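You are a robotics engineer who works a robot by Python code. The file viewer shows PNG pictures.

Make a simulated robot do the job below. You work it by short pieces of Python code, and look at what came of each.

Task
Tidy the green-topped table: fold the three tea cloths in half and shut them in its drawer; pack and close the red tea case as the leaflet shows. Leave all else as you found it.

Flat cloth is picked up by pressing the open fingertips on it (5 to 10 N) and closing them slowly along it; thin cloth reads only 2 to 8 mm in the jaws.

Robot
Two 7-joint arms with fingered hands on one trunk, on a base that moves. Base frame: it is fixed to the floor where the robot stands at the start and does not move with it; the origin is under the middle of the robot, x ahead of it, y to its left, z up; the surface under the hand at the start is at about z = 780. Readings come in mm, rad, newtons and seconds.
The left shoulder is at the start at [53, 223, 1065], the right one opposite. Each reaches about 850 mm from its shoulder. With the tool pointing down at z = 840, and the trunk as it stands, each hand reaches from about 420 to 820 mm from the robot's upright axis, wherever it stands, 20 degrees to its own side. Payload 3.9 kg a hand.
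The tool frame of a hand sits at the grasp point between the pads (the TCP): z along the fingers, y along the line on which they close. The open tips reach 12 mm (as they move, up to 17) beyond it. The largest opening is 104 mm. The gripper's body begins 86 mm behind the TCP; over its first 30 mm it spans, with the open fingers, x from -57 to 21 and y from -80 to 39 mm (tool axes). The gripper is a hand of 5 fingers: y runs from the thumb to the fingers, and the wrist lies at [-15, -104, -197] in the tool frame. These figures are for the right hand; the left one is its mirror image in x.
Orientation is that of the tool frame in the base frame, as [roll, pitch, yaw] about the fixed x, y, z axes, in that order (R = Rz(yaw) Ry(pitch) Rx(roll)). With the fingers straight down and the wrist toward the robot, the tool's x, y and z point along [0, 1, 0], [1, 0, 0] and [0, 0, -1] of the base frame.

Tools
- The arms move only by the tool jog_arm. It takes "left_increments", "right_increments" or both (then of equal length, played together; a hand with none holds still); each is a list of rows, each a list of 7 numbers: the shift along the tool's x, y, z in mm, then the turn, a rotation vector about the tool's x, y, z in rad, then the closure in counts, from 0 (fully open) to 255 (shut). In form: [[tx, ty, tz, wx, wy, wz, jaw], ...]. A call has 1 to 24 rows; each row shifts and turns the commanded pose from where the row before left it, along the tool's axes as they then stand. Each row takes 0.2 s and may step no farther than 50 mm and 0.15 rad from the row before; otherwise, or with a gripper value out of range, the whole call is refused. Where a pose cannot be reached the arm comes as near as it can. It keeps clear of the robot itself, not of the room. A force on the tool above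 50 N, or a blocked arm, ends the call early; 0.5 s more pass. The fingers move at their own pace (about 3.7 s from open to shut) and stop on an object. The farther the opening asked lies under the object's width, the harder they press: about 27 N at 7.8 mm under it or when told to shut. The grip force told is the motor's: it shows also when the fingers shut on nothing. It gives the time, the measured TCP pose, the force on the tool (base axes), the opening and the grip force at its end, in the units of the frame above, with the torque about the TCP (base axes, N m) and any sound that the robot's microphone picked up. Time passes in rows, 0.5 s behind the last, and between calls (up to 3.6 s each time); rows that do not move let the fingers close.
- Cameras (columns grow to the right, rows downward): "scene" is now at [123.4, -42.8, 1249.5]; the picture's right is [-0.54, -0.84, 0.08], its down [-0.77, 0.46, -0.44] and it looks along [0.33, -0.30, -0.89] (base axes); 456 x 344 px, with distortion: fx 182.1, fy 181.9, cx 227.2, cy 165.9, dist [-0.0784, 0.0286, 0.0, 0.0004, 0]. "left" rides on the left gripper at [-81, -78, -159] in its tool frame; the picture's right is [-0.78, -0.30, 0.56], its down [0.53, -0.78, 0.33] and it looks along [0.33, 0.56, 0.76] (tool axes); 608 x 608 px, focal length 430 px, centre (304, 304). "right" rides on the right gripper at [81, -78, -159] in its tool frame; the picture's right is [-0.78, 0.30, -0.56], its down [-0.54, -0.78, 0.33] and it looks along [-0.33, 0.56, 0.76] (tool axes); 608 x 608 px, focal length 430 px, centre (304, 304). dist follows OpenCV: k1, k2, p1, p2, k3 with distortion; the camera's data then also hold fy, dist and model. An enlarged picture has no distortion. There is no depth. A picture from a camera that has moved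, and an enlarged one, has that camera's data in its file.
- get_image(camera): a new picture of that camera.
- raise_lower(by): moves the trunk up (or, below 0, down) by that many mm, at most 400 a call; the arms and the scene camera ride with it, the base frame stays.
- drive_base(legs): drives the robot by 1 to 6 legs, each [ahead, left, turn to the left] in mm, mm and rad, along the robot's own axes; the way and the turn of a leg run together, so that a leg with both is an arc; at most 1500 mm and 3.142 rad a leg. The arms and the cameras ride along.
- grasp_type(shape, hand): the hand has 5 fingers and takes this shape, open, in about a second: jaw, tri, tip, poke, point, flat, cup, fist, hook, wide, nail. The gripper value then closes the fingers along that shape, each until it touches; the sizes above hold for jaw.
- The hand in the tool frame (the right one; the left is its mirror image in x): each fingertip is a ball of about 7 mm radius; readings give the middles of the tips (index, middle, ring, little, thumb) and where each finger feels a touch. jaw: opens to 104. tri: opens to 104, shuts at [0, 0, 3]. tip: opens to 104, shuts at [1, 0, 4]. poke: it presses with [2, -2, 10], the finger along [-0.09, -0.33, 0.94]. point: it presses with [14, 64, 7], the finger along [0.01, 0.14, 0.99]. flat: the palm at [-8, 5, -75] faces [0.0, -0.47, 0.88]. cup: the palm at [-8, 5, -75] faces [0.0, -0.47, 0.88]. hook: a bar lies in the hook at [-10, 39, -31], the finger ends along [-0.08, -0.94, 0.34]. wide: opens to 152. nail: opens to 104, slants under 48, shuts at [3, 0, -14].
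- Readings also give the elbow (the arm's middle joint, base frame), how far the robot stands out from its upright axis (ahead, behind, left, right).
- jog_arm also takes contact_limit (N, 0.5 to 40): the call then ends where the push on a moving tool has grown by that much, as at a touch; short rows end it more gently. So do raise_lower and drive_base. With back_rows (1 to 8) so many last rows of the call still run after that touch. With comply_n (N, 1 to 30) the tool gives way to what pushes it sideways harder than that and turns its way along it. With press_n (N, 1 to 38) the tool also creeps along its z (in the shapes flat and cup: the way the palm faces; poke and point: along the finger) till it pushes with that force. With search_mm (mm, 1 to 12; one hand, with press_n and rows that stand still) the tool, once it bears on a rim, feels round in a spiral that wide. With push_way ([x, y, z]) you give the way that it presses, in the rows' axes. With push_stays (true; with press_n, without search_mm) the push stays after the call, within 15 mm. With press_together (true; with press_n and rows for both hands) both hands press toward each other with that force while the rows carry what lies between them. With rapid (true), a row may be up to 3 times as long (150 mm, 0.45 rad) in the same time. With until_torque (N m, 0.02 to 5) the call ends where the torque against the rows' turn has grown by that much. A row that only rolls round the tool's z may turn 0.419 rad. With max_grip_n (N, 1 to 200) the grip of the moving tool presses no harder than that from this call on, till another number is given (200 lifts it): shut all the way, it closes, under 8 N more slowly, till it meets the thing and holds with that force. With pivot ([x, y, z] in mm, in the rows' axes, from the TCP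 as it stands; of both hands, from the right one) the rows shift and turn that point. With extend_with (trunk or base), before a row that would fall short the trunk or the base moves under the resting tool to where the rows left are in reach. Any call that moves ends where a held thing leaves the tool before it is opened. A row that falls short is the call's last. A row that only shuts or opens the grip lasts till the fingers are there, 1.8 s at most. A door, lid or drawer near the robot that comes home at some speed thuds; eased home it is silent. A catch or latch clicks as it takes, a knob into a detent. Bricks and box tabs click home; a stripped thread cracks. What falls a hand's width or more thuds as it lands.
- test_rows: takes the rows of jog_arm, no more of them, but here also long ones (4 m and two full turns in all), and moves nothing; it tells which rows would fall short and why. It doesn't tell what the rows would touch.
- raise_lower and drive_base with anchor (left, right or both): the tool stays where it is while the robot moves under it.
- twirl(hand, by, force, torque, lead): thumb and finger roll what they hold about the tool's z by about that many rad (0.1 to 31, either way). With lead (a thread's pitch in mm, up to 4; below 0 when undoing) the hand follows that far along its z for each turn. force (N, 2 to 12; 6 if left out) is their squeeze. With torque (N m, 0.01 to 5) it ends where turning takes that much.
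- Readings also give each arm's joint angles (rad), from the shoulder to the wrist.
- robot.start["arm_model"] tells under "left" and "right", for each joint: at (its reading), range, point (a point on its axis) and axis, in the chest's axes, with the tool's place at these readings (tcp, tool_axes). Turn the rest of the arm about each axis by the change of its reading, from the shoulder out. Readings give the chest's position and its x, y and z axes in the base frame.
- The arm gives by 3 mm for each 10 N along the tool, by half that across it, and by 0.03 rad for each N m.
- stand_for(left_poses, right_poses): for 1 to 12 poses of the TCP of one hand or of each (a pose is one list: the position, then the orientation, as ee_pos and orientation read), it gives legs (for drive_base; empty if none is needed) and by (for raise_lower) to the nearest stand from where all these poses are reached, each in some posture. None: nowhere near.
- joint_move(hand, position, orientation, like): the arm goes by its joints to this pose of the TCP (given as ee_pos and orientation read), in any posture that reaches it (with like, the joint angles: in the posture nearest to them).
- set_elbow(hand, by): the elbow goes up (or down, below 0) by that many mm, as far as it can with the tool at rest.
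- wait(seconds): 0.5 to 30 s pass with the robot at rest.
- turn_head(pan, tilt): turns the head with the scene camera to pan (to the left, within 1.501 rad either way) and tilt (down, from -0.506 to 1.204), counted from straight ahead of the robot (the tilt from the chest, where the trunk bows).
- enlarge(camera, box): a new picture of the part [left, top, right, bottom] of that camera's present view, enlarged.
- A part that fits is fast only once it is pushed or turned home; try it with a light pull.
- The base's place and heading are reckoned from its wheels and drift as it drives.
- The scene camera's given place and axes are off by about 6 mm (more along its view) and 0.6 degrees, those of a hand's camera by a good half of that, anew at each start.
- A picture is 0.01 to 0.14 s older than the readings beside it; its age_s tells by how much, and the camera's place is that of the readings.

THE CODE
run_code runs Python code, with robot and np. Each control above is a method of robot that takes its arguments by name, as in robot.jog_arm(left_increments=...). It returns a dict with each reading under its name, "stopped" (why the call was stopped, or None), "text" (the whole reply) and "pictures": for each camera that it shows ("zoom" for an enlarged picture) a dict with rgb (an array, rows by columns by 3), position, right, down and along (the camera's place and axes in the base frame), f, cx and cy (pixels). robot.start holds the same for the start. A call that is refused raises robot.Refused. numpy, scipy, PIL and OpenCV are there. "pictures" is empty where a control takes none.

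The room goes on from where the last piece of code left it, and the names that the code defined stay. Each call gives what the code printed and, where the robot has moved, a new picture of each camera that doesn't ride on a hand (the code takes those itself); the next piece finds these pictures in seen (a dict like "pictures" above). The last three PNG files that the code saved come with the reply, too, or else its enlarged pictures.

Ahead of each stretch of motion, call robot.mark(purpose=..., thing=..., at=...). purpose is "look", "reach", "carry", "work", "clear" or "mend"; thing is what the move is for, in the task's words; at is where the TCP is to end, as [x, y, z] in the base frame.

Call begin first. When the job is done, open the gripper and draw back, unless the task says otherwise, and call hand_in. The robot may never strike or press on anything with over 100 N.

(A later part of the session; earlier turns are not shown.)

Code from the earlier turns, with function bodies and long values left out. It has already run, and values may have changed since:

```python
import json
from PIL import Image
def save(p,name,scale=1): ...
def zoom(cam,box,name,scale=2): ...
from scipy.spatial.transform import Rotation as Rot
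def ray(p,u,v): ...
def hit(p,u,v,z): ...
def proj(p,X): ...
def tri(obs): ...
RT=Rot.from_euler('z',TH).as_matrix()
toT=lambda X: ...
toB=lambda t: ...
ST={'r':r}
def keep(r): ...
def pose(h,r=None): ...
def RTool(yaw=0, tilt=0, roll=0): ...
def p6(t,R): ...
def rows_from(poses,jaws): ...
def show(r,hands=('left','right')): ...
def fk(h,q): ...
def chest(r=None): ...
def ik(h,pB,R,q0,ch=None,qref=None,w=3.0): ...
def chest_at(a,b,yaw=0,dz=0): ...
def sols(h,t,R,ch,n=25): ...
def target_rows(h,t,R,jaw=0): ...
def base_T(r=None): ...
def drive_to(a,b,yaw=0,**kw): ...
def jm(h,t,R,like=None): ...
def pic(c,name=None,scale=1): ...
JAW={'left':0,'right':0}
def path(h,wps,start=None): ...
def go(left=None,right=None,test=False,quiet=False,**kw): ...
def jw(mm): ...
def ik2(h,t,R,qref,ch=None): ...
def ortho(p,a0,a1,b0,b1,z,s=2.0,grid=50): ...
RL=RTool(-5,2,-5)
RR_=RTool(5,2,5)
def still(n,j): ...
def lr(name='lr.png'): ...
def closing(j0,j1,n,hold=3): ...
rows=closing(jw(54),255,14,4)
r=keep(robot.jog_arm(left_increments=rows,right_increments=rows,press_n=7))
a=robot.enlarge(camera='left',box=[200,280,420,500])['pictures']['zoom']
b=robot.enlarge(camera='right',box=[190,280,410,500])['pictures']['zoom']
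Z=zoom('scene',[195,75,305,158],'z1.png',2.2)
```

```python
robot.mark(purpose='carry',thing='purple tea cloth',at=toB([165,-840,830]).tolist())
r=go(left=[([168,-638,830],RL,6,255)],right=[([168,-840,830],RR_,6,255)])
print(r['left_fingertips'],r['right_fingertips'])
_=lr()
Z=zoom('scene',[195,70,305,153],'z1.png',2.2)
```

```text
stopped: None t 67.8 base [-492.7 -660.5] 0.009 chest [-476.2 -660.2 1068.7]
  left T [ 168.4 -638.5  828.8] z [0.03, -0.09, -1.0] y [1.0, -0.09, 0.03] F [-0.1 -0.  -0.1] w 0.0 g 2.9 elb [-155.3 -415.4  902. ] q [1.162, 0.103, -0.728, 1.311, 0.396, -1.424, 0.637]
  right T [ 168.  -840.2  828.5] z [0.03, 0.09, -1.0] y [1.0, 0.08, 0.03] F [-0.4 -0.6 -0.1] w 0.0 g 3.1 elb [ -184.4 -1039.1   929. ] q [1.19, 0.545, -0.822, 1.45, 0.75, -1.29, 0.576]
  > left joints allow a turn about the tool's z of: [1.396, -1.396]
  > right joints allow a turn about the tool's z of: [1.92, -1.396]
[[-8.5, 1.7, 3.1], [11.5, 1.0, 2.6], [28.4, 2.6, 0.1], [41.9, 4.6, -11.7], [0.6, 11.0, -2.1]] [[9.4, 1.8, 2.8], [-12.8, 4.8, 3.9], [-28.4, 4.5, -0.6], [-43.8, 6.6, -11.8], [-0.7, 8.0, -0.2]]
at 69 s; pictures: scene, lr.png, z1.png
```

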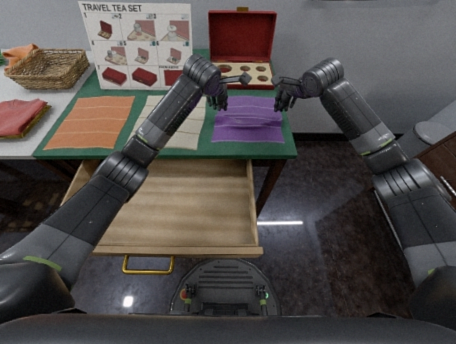

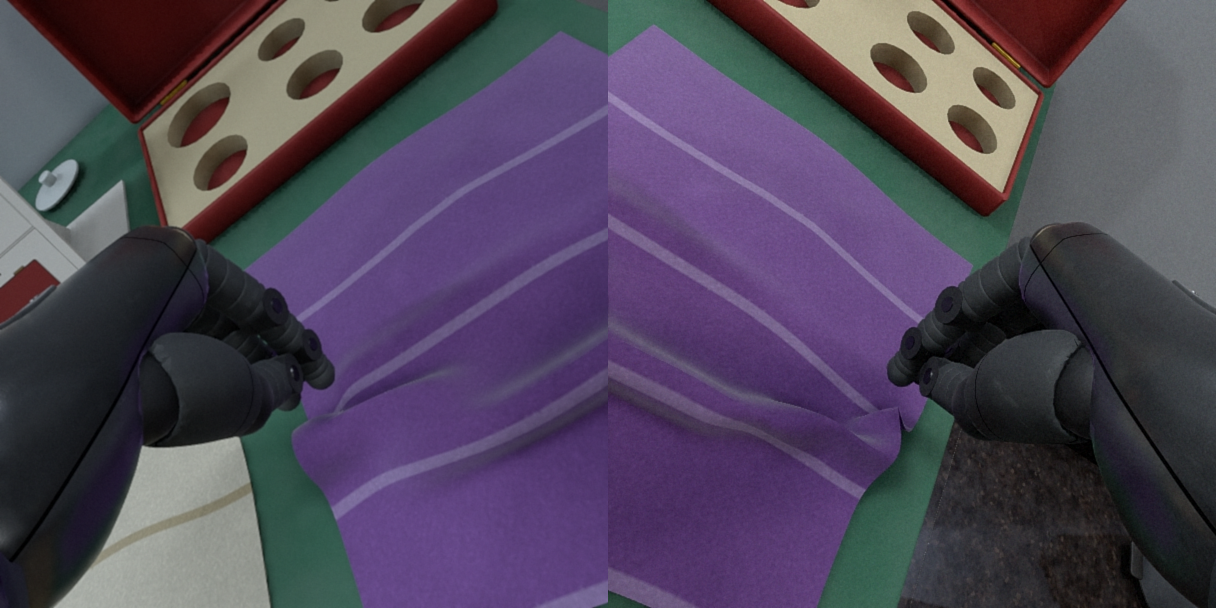

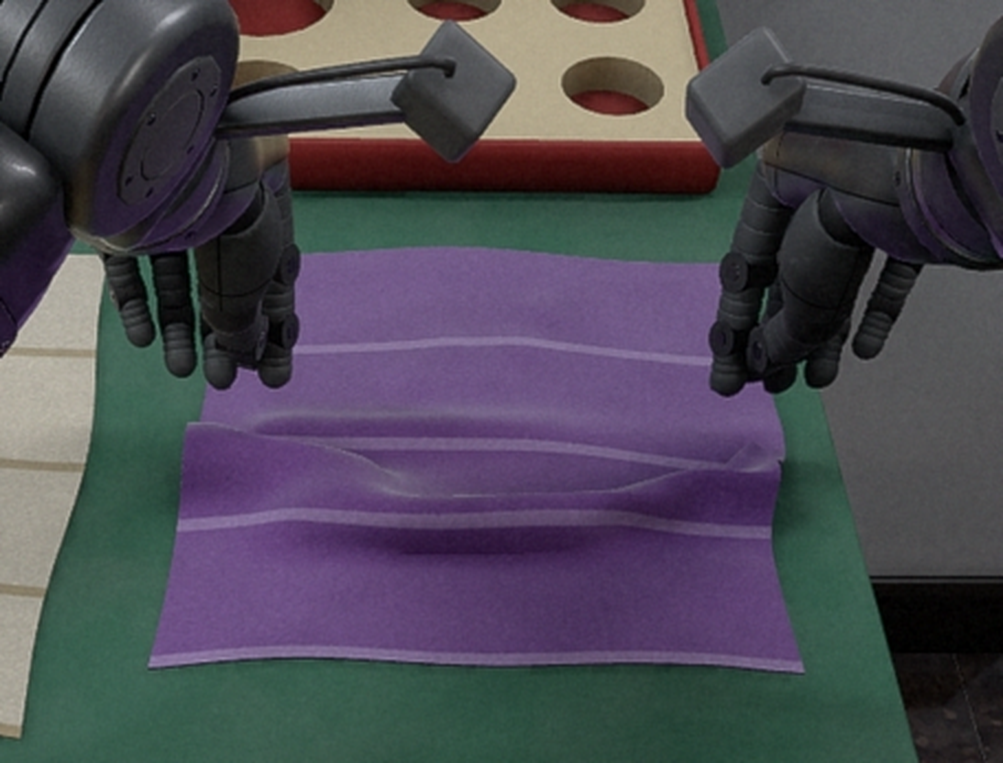

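```python
RL=RTool(-4,0.5,-2); RR_=RTool(4,0.5,2)
robot.mark(purpose='mend',thing='purple tea cloth',at=toB([160,-838,793]).tolist())
r=go(left=[([160,-637,822],RL,11,jw(74)),([160,-637,796],RL,4,None)],right=[([157,-839,822],RR_,11,jw(74)),([157,-839,796],RR_,4,None)])
r=keep(robot.jog_arm(left_increments=still(6,jw(74)),right_increments=still(6,jw(74)),press_n=5)); show(r)
def cop(r,hs=('left','right')):
    for h in hs:
        F=RT.T@np.array(r[h+'_contact_force']);T=RT.T@np.array(r[h+'_ft_torque'])*1000
        print(h,'F',F,'T',T,'cop a,b',round((-11*F[0]-T[1])/F[2],1),round((T[0]-11*F[1])/F[2],1),r[h+'_fingertips'])
cop(r)
_=lr()
```

```text
stopped: None t 72.3 base [-492.7 -660.5] 0.009 chest [-476.2 -660.2 1068.7]
  left T [ 159.9 -636.8  795.3] z [0.01, -0.03, -1.0] y [1.0, -0.07, 0.01] F [ 0.1 -0.1  0.3] w 71.5 g 0.2 elb [-161.7 -418.8  891. ] q [1.122, 0.094, -0.77, 1.299, 0.342, -1.426, 0.658]
  right T [ 157.1 -839.2  795.3] z [0.0, 0.04, -1.0] y [1.0, 0.07, 0.01] F [-0.3 -0.3  0. ] w 75.7 g 0.0 elb [ -189.9 -1037.1   917. ] q [1.147, 0.538, -0.86, 1.47, 0.681, -1.299, 0.613]
  > left joints allow a turn about the tool's z of: [1.571, -1.222]
  > right joints allow a turn about the tool's z of: [1.92, -1.571]
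stopped: None t 73.9 base [-492.7 -660.5] 0.009 chest [-477.9 -660.  1068.8]
  left T [ 160.1 -636.6  792.4] z [0.01, -0.03, -1.0] y [1.0, -0.07, 0.01] F [0.2 2.  6.3] w 74.1 g 0.0 elb [-162.7 -419.   889. ] q [1.119, 0.093, -0.771, 1.29, 0.333, -1.414, 0.658]
  right T [ 157.5 -839.1  792.5] z [0.01, 0.04, -1.0] y [1.0, 0.07, 0.01] F [-0.7 -1.3  5.5] w 74.9 g 0.0 elb [ -190.1 -1036.1   915. ] q [1.14, 0.534, -0.862, 1.463, 0.672, -1.285, 0.613]
  > left_mean force: [0.56, 0.69, 3.51]
  > right_mean force: [-0.52, -0.87, 3.29]
  > left joints allow a turn about the tool's z of: [1.396, -1.222]
  > right joints allow a turn about the tool's z of: [1.92, -1.571]
left F [0.2 2.  6.3] T [ 92.4 -52.5  30. ] cop a,b 8.0 11.2 [[-6.5, 44.2, 3.9], [11.0, 43.9, 4.6], [27.5, 43.8, 0.3], [43.3, 46.1, -14.1], [0.7, -45.0, 3.1]]
right F [-0.7 -1.3  5.5] T [-13.3 -84.4 -20. ] cop a,b 16.7 0.1 [[6.4, 44.0, 3.5], [-10.9, 43.9, 3.9], [-27.9, 44.7, 0.4], [-43.2, 46.1, -14.3], [0.1, -44.9, 3.2]]
at 74 s; pictures: scene, lr.png
```

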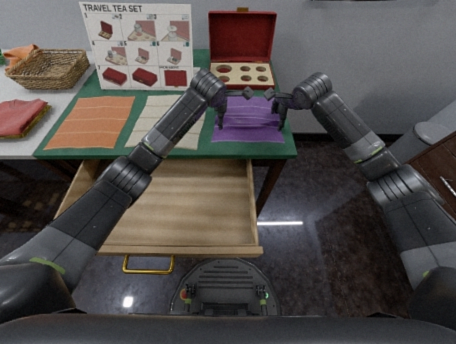

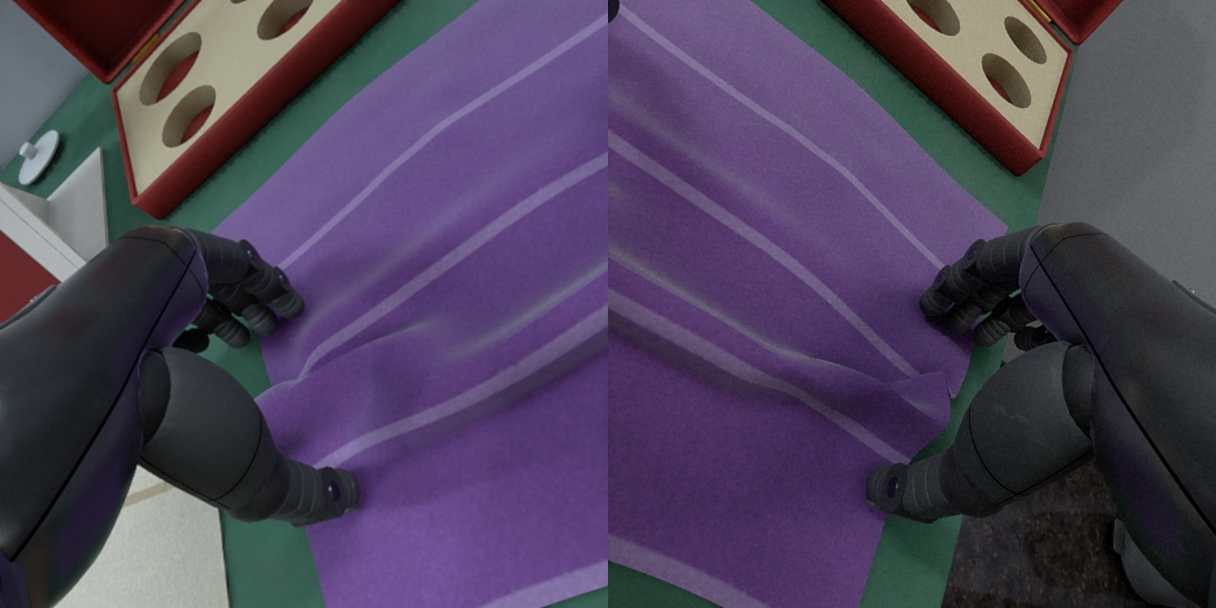

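```python
def sweep(h,j0,j1,n,da,hold=2):
    R=pose(h)[1]; d=R.T@RT@np.array([da/n,0,0])
    return [[float(d[0]),float(d[1]),float(d[2]),0,0,0,int(round(j))] for j in np.linspace(j0,j1,n+1)[1:]]+still(hold,j1)
r=keep(robot.jog_arm(left_increments=sweep('left',jw(74),0,7,-14),right_increments=sweep('right',jw(74),0,7,-14),press_n=5)); show(r); JAW.update(left=0,right=0)
cop(r)
a,b=lr()
Z=zoom('scene',[195,75,305,158],'z1.png',2.2)
Image.fromarray(np.hstack([ortho(a,-20,340,-900,-580,782,1.8),ortho(b,-20,340,-900,-580,782,1.8)])).save('o.png')
```

```text
stopped: None t 76.3 base [-492.7 -660.5] 0.009 chest [-477.7 -660.2 1068.8]
  left T [ 146.1 -637.5  790.6] z [0.01, -0.03, -1.0] y [1.0, -0.07, 0.01] F [ 0.4 -0.2  5.8] w 103.5 g 0.0 elb [-167.8 -413.9  881. ] q [1.087, 0.108, -0.775, 1.361, 0.323, -1.449, 0.681]
  right T [ 144.5 -839.3  791.3] z [0.02, 0.04, -1.0] y [1.0, 0.07, 0.02] F [-0.1 -0.4  4.2] w 99.6 g 0.0 elb [ -197.7 -1043.8   911. ] q [1.112, 0.562, -0.857, 1.531, 0.66, -1.3, 0.644]
  > left_mean force: [-0.47, 0.22, 4.77]
  > right_mean force: [-0.43, -0.32, 4.53]
  > left joints allow a turn about the tool's z of: [1.571, -1.396]
  > right joints allow a turn about the tool's z of: [2.094, -1.745]
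left F [ 0.4 -0.2  5.8] T [ 19.9 -47.   40. ] cop a,b 7.4 3.9 [[-7.5, 57.9, 2.9], [11.0, 61.8, 3.7], [28.1, 58.8, 0.0], [42.7, 56.8, -19.3], [0.5, -59.7, 1.8]]
right F [-0.1 -0.4  4.2] T [  26.7 -229.3  -20. ] cop a,b 54.9 7.5 [[5.4, 57.8, 2.7], [-11.0, 60.6, 4.5], [-28.0, 58.5, -0.4], [-42.5, 57.1, -18.8], [-0.4, -61.0, 0.7]]
at 76 s; pictures: scene, lr.png, z1.png, o.png
```

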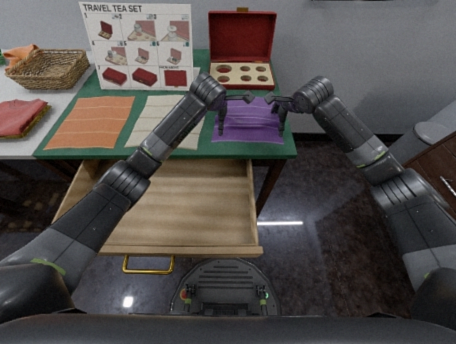

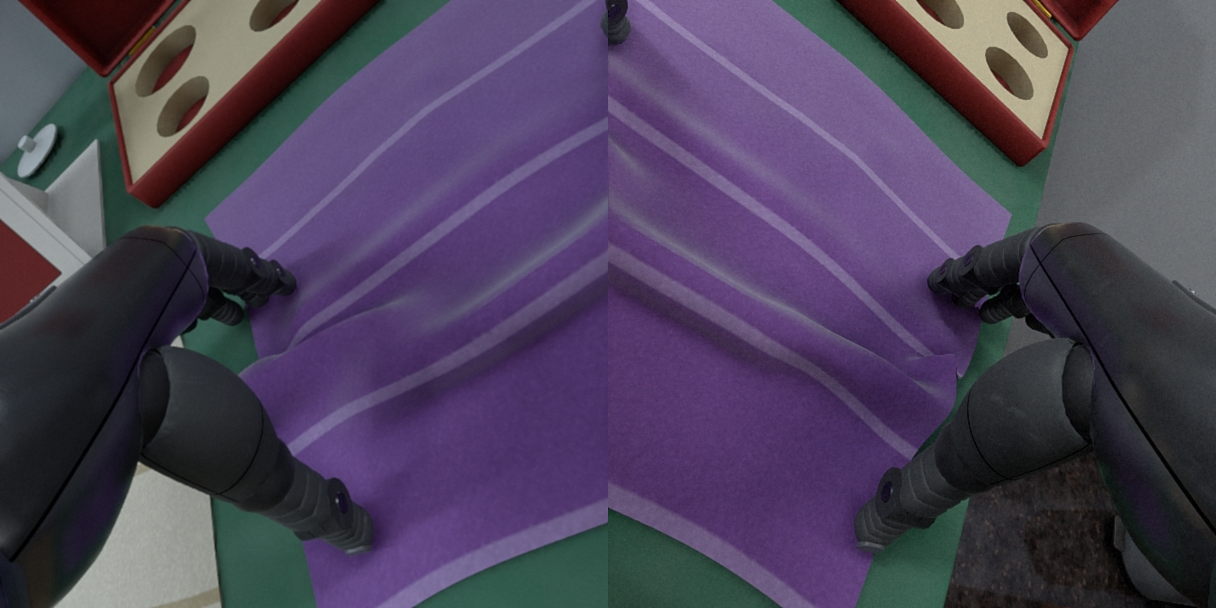

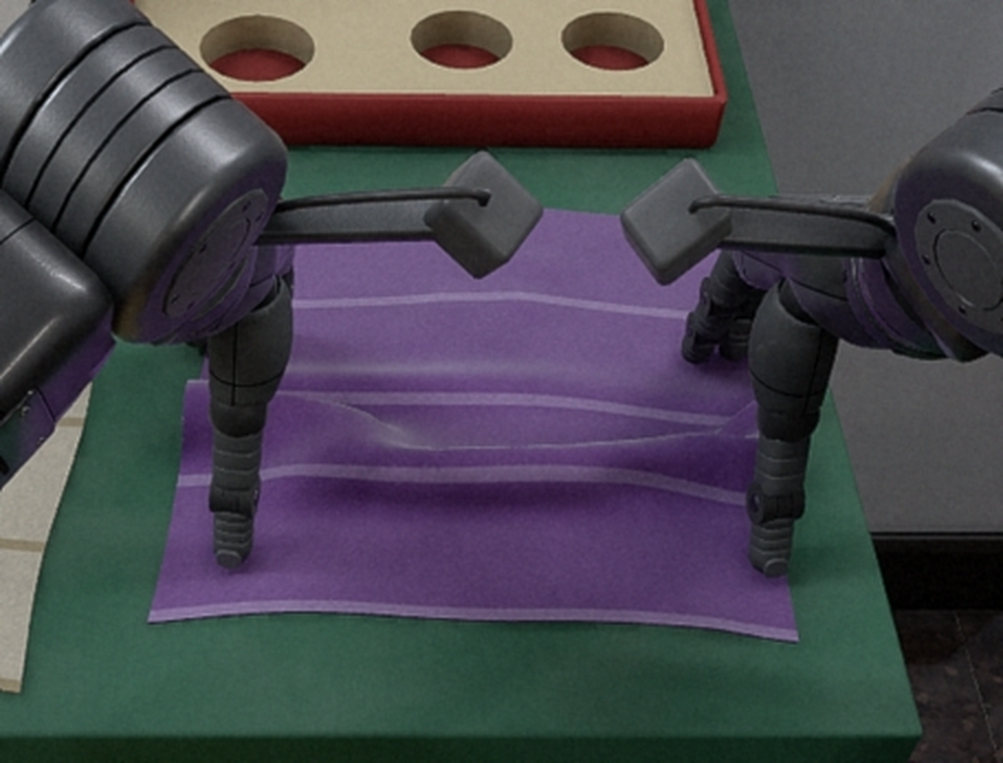

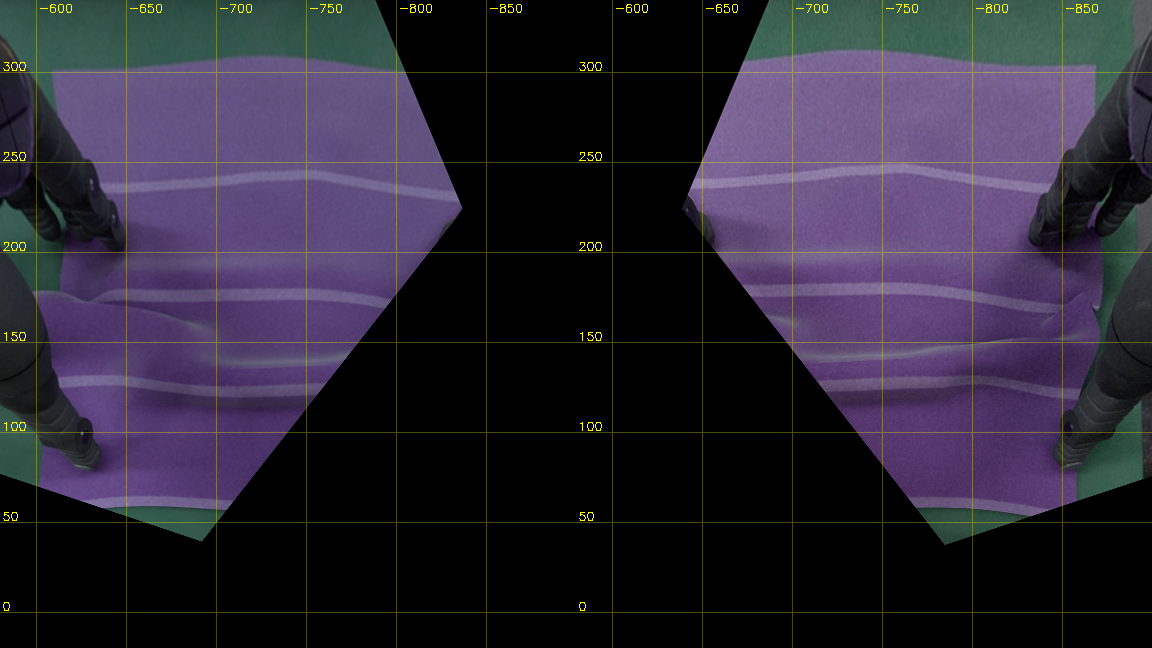

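```python
def cmd_pose(h):
    # commanded pose, from the fingertips that test_rows reports for a row of zeros
    t=robot.test_rows(**{h+'_increments':still(1,JAW[h])})['text']
    l=[x for x in t.split('\n') if 'fingertips at' in x][0]; P=np.array(json.loads(l[l.index('[['):]))
    Q=np.array(ST['r'][h+'_fingertips']); R=pose(h)[1]
    return (P-Q@R.T).mean(0)
print(toT(cmd_pose('left')),toT(cmd_pose('right')))
robot.mark(purpose='mend',thing='purple tea cloth',at=toB([175,-835,792]).tolist())
r=go(left=[([152,-638,806],RL,2,jw(90)),([172,-640,808],RL,3,None),([178,-640,795],RL,3,None)],right=[([150,-838,806],RR_,2,jw(90)),([169,-835,808],RR_,3,None),([175,-835,795],RR_,3,None)])
r=keep(robot.jog_arm(left_increments=still(5,jw(90)),right_increments=still(5,jw(90)),press_n=8)); cop(r)
rows=closing(jw(90),jw(45),9,0)
r=keep(robot.jog_arm(left_increments=rows,right_increments=rows,press_n=8,max_grip_n=10)); show(r); cop(r); JAW.update(left=jw(45),right=jw(45))
a,b=lr()
Z=zoom('scene',[195,75,305,158],'z1.png',2.2)
Image.fromarray(np.hstack([ortho(a,-20,340,-900,-580,782,1.8),ortho(b,-20,340,-900,-580,782,1.8),ortho(Z,-20,340,-900,-580,782,1.8)])).save('o.png')
```

```text
[ 145.8 -637.1  787.4] [ 143.9 -839.   787.8]
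stopped: None t 78.6 base [-492.7 -660.5] 0.009 chest [-476.8 -660.1 1068.8]
  left T [ 177.2 -639.3  793. ] z [0.0, -0.04, -1.0] y [1.0, -0.07, 0.01] F [ 0.  -0.5  2.2] w 91.3 g 0.0 elb [-156.4 -430.   899. ] q [1.154, 0.061, -0.756, 1.19, 0.344, -1.372, 0.627]
  right T [ 174.4 -834.5  793.1] z [-0.0, 0.03, -1.0] y [1.0, 0.08, -0.0] F [ 0.1 -0.2  2.8] w 84.0 g 3.0 elb [ -178.  -1020.4   921. ] q [1.178, 0.483, -0.862, 1.361, 0.681, -1.278, 0.56]
  > left joints allow a turn about the tool's z of: [1.222, -1.047]
  > right joints allow a turn about the tool's z of: [1.745, -1.396]
left F [-1.8  0.4  8.6] T [  73.9 -260.5   20. ] cop a,b 32.6 8.0 [[-5.6, 52.5, 4.5], [10.9, 50.9, 4.6], [28.2, 52.9, 0.1], [43.2, 51.1, -16.2], [0.0, -54.3, 1.7]]
right F [ 1.6 -0.5  8.2] T [  8.3 -90.2  30. ] cop a,b 8.8 1.7 [[6.3, 48.8, 3.9], [-11.0, 45.6, 2.7], [-27.4, 42.3, -0.3], [-43.3, 44.4, -13.6], [0.0, -45.6, 3.4]]
stopped: None t 83.1 base [-492.6 -660.5] 0.009 chest [-476.6 -660.  1068.8]
  left T [ 179.8 -639.8  792.9] z [0.02, -0.04, -1.0] y [1.0, -0.07, 0.02] F [ 5.1 -0.8  8. ] w 40.3 g 1.3 elb [-156.4 -430.   898. ] q [1.15, 0.061, -0.756, 1.19, 0.333, -1.358, 0.628]
  right T [ 176.4 -833.8  792.2] z [0.01, 0.03, -1.0] y [1.0, 0.08, 0.01] F [4.1 0.5 6.6] w 37.2 g 2.2 elb [ -179.  -1020.6   920. ] q [1.173, 0.482, -0.862, 1.363, 0.672, -1.265, 0.56]
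  > left_mean force: [0.89, -0.4, 7.75]
  > right_mean force: [0.05, -0.44, 7.7]
  > left joints allow a turn about the tool's z of: [1.396, -1.047]
  > right joints allow a turn about the tool's z of: [1.571, -1.396]
left F [ 5.1 -0.8  8. ] T [  64.4 -313.5  -60. ] cop a,b 32.2 9.1 [[-6.3, 25.2, 4.2], [10.3, 35.3, 3.3], [27.2, 23.4, 0.1], [42.0, 24.9, -12.4], [-1.2, -21.7, 2.0]]
right F [4.1 0.5 6.6] T [ -22.3 -239.4   50. ] cop a,b 29.5 -4.3 [[6.1, 24.0, 2.8], [-11.5, 27.8, 3.9], [-27.0, 21.7, -0.6], [-41.9, 23.2, -12.2], [1.0, -20.6, 1.7]]
at 83 s; pictures: scene, lr.png, z1.png, o.png
```

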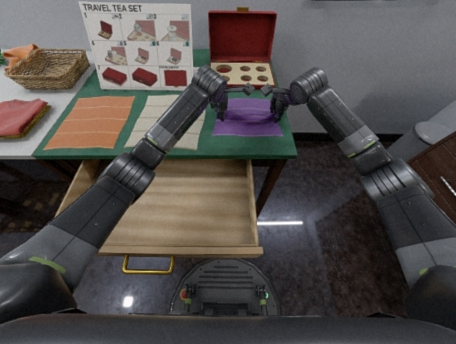

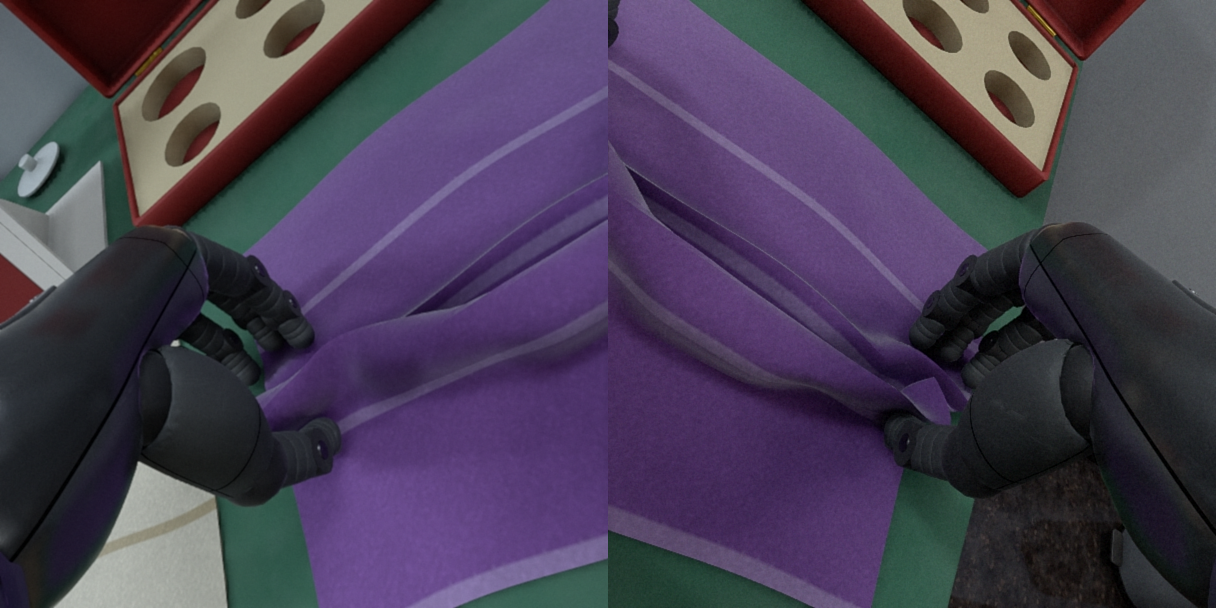

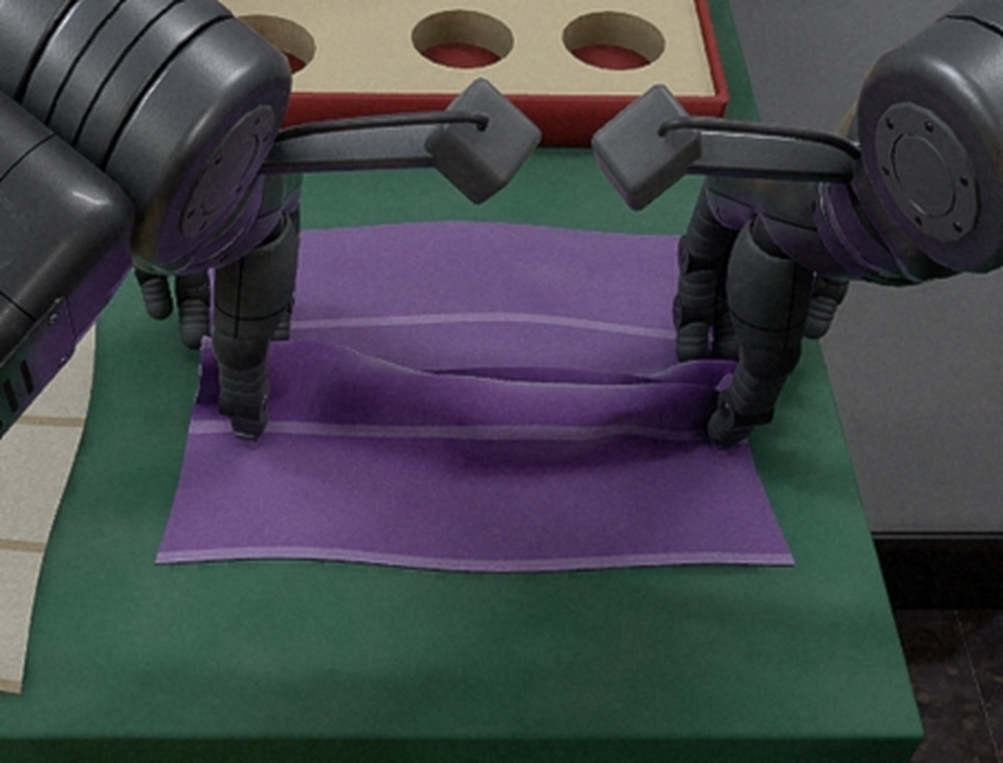

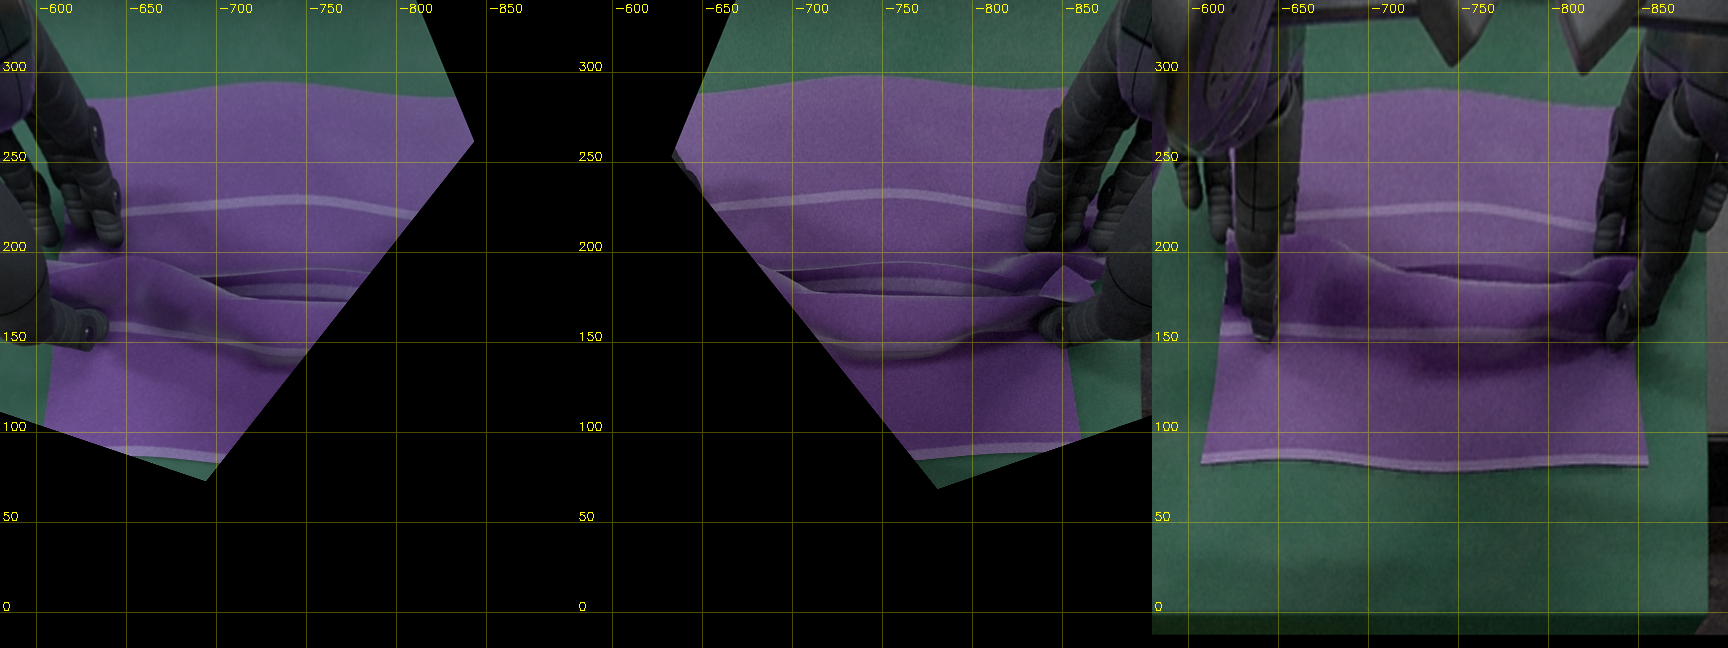

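```python
def sweep2(h,j0,j1,n,da,dtilt=0):
    rows=sweep(h,j0,j1,n,da,0)
    for k in range(2): rows[k][3]=float(-np.radians(dtilt)/2)
    return rows
# sign check of the tilt about the tool's x
R=pose('left')[1]; print(RT.T@(R@Rot.from_rotvec([-0.05,0,0]).as_matrix())[:,2]*100)
rl=sweep2('left',jw(45),0,12,-33,1.5); rr=sweep2('right',jw(45),0,12,-33,1.5)
r=keep(robot.jog_arm(left_increments=rl,right_increments=rr,press_n=9)); show(r); cop(r); JAW.update(left=0,right=0)
a,b=lr()
Z=zoom('scene',[195,75,305,158],'z1.png',2.2)
```

```text
[  6.8  -4.5 -99.7]
stopped: None t 86.4 base [-492.5 -660.5] 0.009 chest [-477.7 -660.1 1068.8]
  left T [ 146.  -639.8  790.6] z [0.02, -0.04, -1.0] y [1.0, -0.07, 0.02] F [ 1.7 -0.5  8. ] w 97.0 g 0.1 elb [-169.4 -416.3  878. ] q [1.075, 0.103, -0.763, 1.368, 0.311, -1.442, 0.677]
  right T [ 142.5 -834.2  791. ] z [0.02, 0.03, -1.0] y [1.0, 0.07, 0.02] F [ 2.  -0.8  8.4] w 98.8 g 0.0 elb [ -197.3 -1040.7   908. ] q [1.105, 0.55, -0.85, 1.538, 0.649, -1.314, 0.641]
  > left joints allow a turn about the tool's z of: [1.571, -1.396]
  > right joints allow a turn about the tool's z of: [2.094, -1.745]
left F [ 1.7 -0.5  8. ] T [ 37.3 365.  -20. ] cop a,b -48.0 5.3 [[-5.7, 58.4, 3.5], [11.0, 63.3, 2.7], [28.7, 60.3, -0.2], [43.2, 56.4, -19.2], [-0.2, -56.9, 2.0]]
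right F [ 2.  -0.8  8.4] T [  0.2 347.1  60. ] cop a,b -44.0 1.1 [[6.0, 58.2, 2.7], [-11.0, 61.2, 2.6], [-28.8, 60.2, -0.8], [-41.9, 53.8, -16.3], [-0.3, -58.2, 1.2]]
at 88 s; pictures: scene, lr.png, z1.png
```

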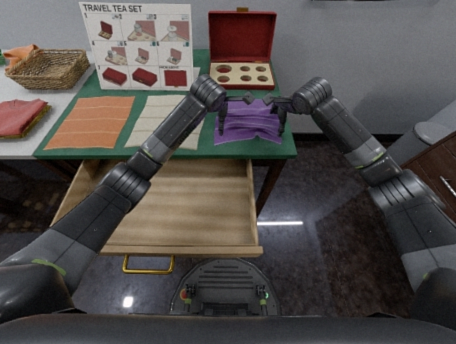

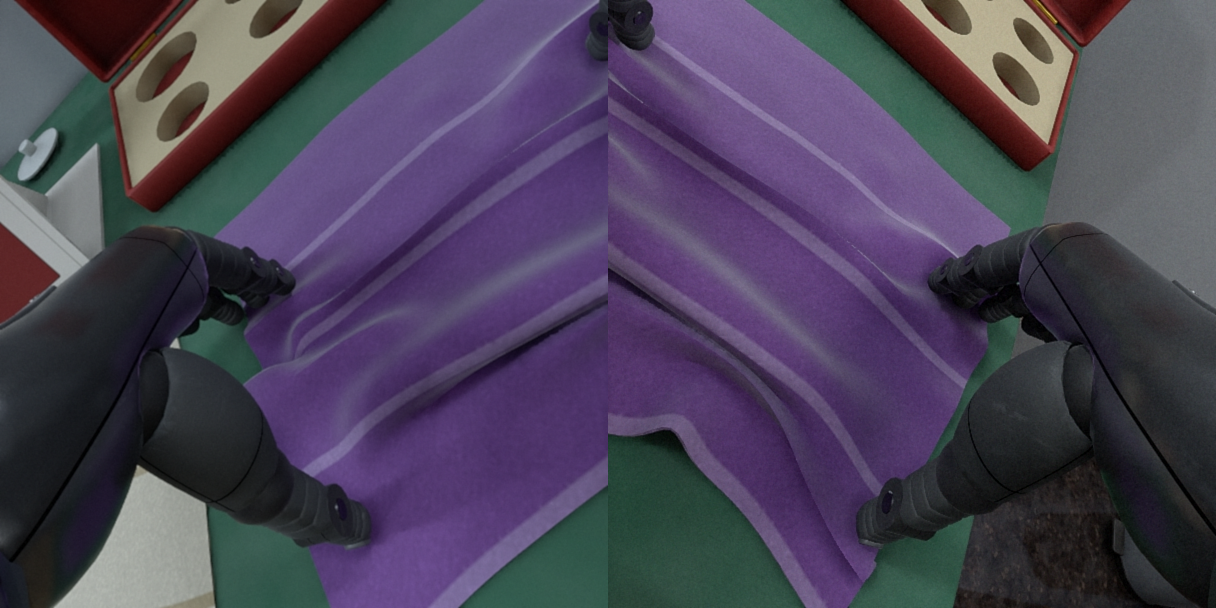

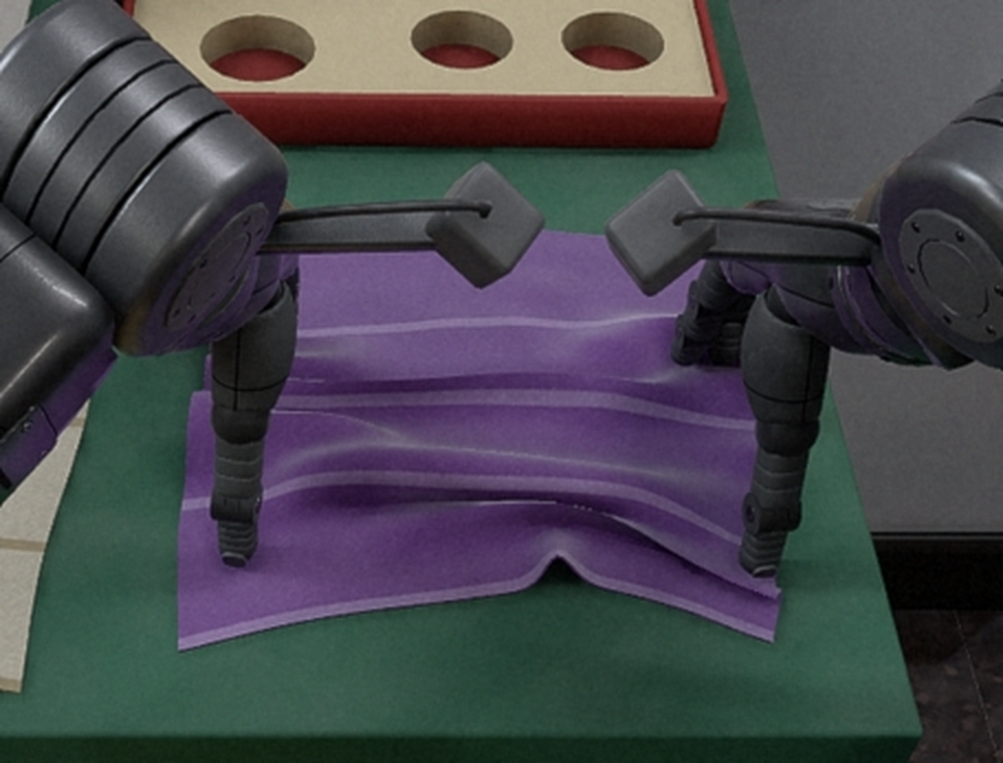

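```python
RL=RTool(-7,1.2,-0.5); RR_=RTool(7,1.2,0.5)
CMD={}
def cstart(h):
    return (cmd_pose(h),pose(h)[1])
def go(left=None,right=None,test=False,quiet=False,**kw):
    a={}
    if left: a['left_increments']=path('left',left,cstart('left'))
    if right: a['right_increments']=path('right',right,cstart('right'))
    t=robot.test_rows(**a)['text']
    if test or 'every row' not in t:
        print('\n'.join(l for l in t.split('\n') if 'fingertips at' not in l))
        for k,v in a.items(): v=np.array(v); print(k,len(v),np.linalg.norm(v[:,:3],axis=1).max().round(1),round(np.linalg.norm(v[:,3:6],axis=1).max(),3))
        if test: return
        raise RuntimeError('not in reach')
    r=keep(robot.jog_arm(**a,**kw))
    for k,v in a.items(): JAW[k.split('_')[0]]=v[-1][6]
    if not quiet: show(r,[k.split('_')[0] for k in a])
    return r
robot.mark(purpose='mend',thing='purple tea cloth',at=toB([250,-838,793]).tolist())
r=go(left=[([150,-639,815],RL,3,0),([200,-636,830],RL,4,jw(44)),([250,-634,812],RL,7,None)],right=[([148,-835,815],RR_,3,0),([200,-837,830],RR_,4,jw(44)),([250,-838,812],RR_,7,None)])
a,b=lr()
Z=zoom('scene',[195,75,305,158],'z1.png',2.2)
Image.fromarray(np.hstack([ortho(a,-20,340,-900,-580,782,1.8),ortho(b,-20,340,-900,-580,782,1.8),ortho(Z,-20,340,-900,-580,782,1.8)])).save('o.png')
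```

```text
stopped: None t 92.1 base [-492.7 -660.5] 0.009 chest [-475.5 -660.2 1068.7]
  left T [ 250.9 -633.6  813.2] z [0.03, -0.01, -1.0] y [0.99, -0.12, 0.03] F [ 0.2 -0.3  0.2] w 43.4 g 0.0 elb [-125.8 -464.5  973. ] q [1.398, -0.042, -0.822, 0.689, 0.496, -1.124, 0.456]
  right T [ 250.5 -837.5  812.9] z [0.03, 0.01, -1.0] y [0.99, 0.12, 0.03] F [-0.2 -0.5 -0.1] w 43.4 g 0.1 elb [-140.8 -967.8  959. ] q [1.342, 0.312, -0.843, 0.922, 0.719, -1.133, 0.304]
  > left joints allow a turn about the tool's z of: [0.524, -0.524]
  > right joints allow a turn about the tool's z of: [1.047, -0.698]
at 92 s; pictures: scene, lr.png, z1.png, o.png
```

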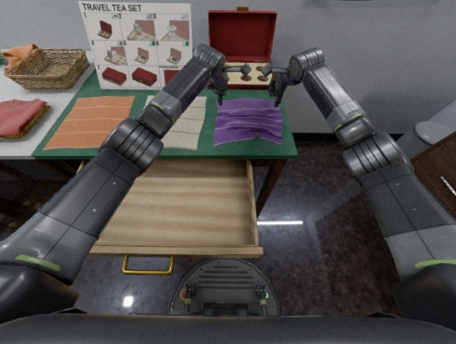

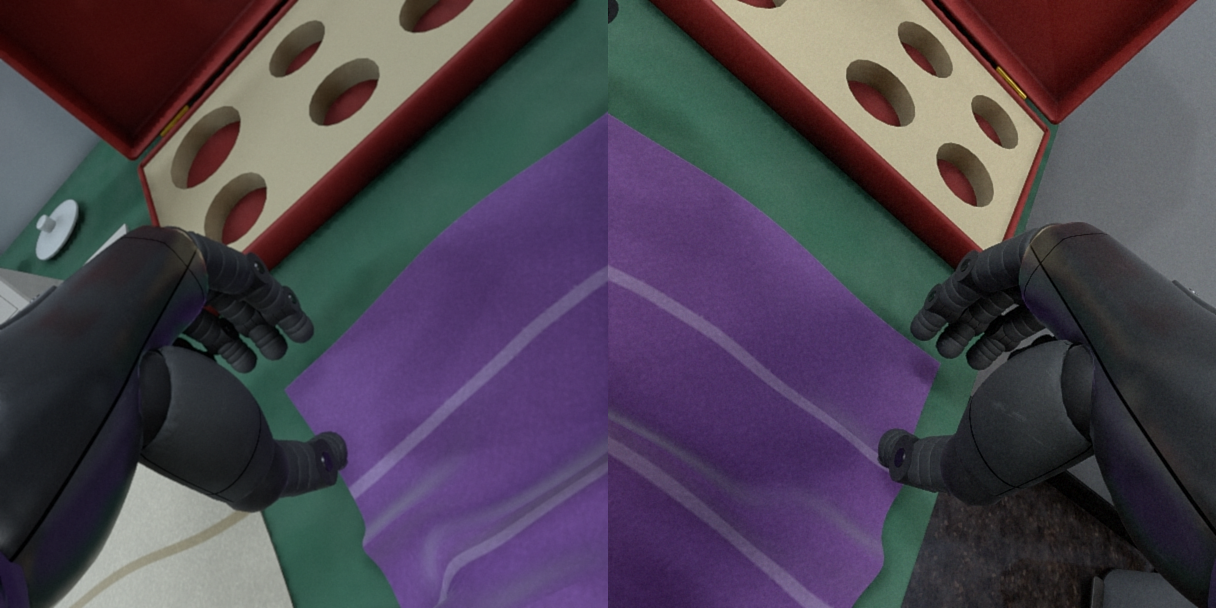

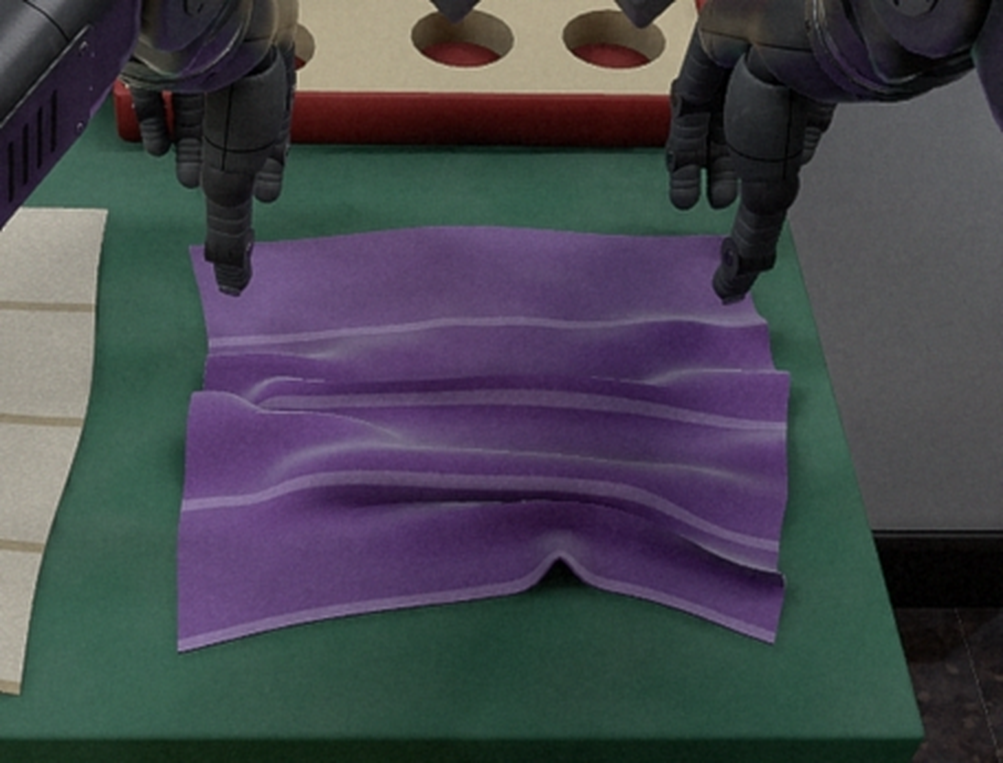

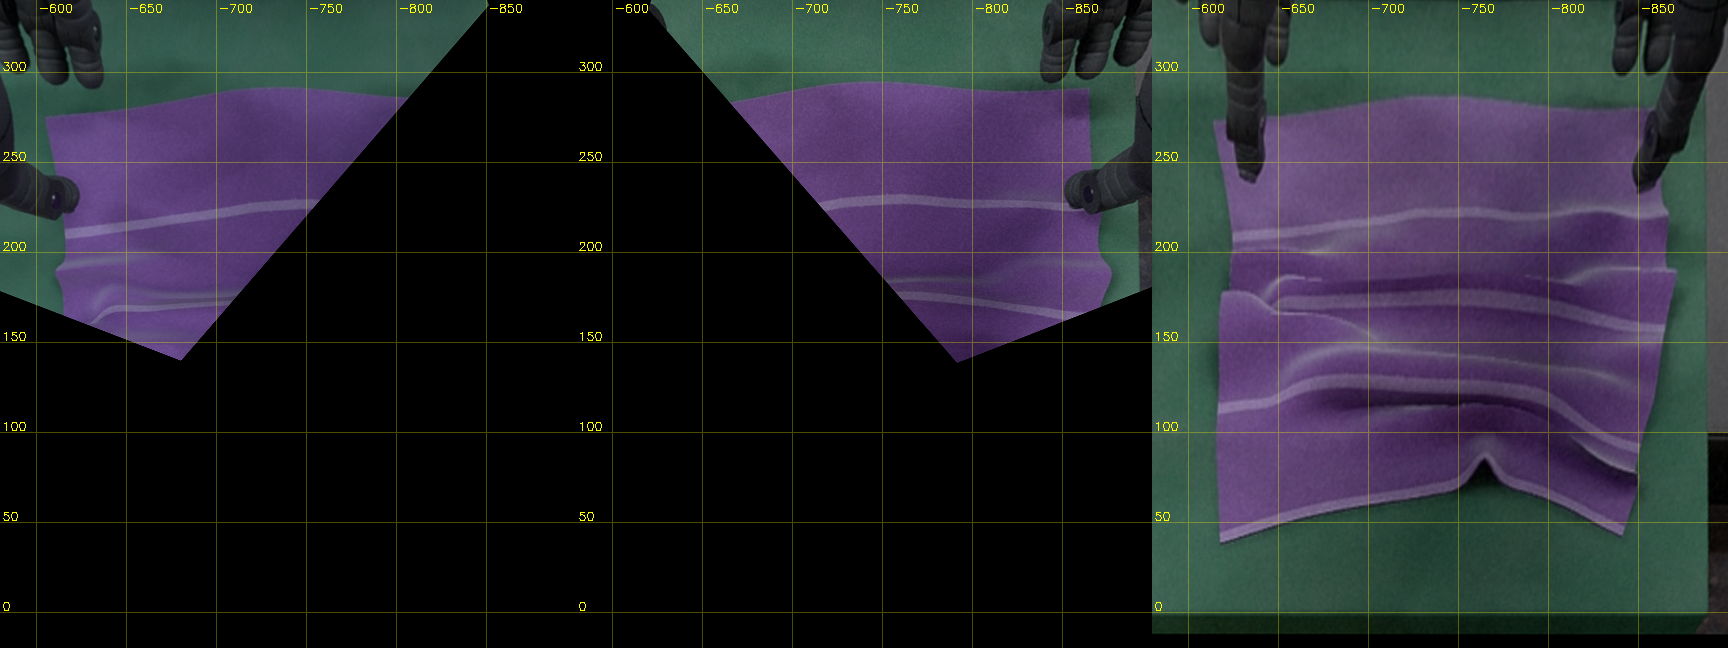

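```python
r=go(left=[([239,-637,795],RL,3,None)],right=[([248,-837,795],RR_,3,None)],quiet=True)
r=keep(robot.jog_arm(left_increments=still(6,jw(44)),right_increments=still(6,jw(44)),press_n=8)); cop(r)
rows=closing(jw(44),jw(12),8,0)
r=keep(robot.jog_arm(left_increments=rows,right_increments=rows,press_n=8)); show(r); cop(r); JAW.update(left=jw(12),right=jw(12))
def pinchpics():
    a=robot.enlarge(camera='left',box=[200,260,440,500])['pictures']['zoom'];b=robot.enlarge(camera='right',box=[168,260,408,500])['pictures']['zoom']
    Image.fromarray(np.hstack([a['rgb'],b['rgb']])).save('lr.png')
pinchpics()
Z=zoom('scene',[195,75,305,158],'z1.png',2.2)
```

```text
left F [0.8 0.4 8.2] T [ 65.2 278.8 -20. ] cop a,b -35.1 7.4 [[-5.4, 29.2, 4.6], [11.8, 28.3, 3.8], [27.9, 29.2, 1.7], [42.0, 31.9, -12.1], [1.1, -30.0, 3.2]]
right F [-0.7 -1.2  7.3] T [  8.7 206.   50. ] cop a,b -27.2 2.9 [[6.2, 28.7, 5.3], [-10.4, 28.7, 3.8], [-27.9, 30.4, 1.2], [-43.5, 31.7, -12.5], [-0.5, -30.2, 2.4]]
stopped: None t 98.5 base [-492.6 -660.5] 0.009 chest [-476.3 -659.9 1068.5]
  left T [ 240.9 -637.9  791. ] z [0.03, -0.01, -1.0] y [0.99, -0.13, 0.03] F [ 3.7 -1.1  7.2] w 18.5 g 10.0 elb [-129.2 -453.   958. ] q [1.36, -0.003, -0.911, 0.757, 0.532, -1.096, 0.511]
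  right T [ 250.8 -834.3  791.2] z [0.04, 0.01, -1.0] y [0.99, 0.13, 0.04] F [4.2 0.6 6.9] w 17.4 g 10.1 elb [-143.4 -965.3  947. ] q [1.307, 0.304, -0.845, 0.908, 0.702, -1.08, 0.304]
  > left_mean force: [1.39, -1.11, 7.08]
  > right_mean force: [-0.78, -0.25, 7.15]
  > left joints allow a turn about the tool's z of: [0.698, -0.524]
  > right joints allow a turn about the tool's z of: [1.047, -0.698]
left F [ 3.7 -1.1  7.2] T [  -1.2 -143.2  -30. ] cop a,b 14.2 1.5 [[-5.5, 11.9, 2.8], [10.7, 17.4, 2.5], [28.2, 12.7, 1.6], [41.9, 14.8, -11.8], [-1.5, -4.1, -0.3]]
right F [4.2 0.6 6.9] T [ -28.6 -159.    70. ] cop a,b 16.4 -5.2 [[6.4, 9.2, 2.1], [-11.2, 17.7, 2.9], [-27.7, 10.1, 0.8], [-42.6, 12.4, -12.0], [1.5, -4.9, -1.1]]
at 99 s; pictures: scene, lr.png, z1.png
```

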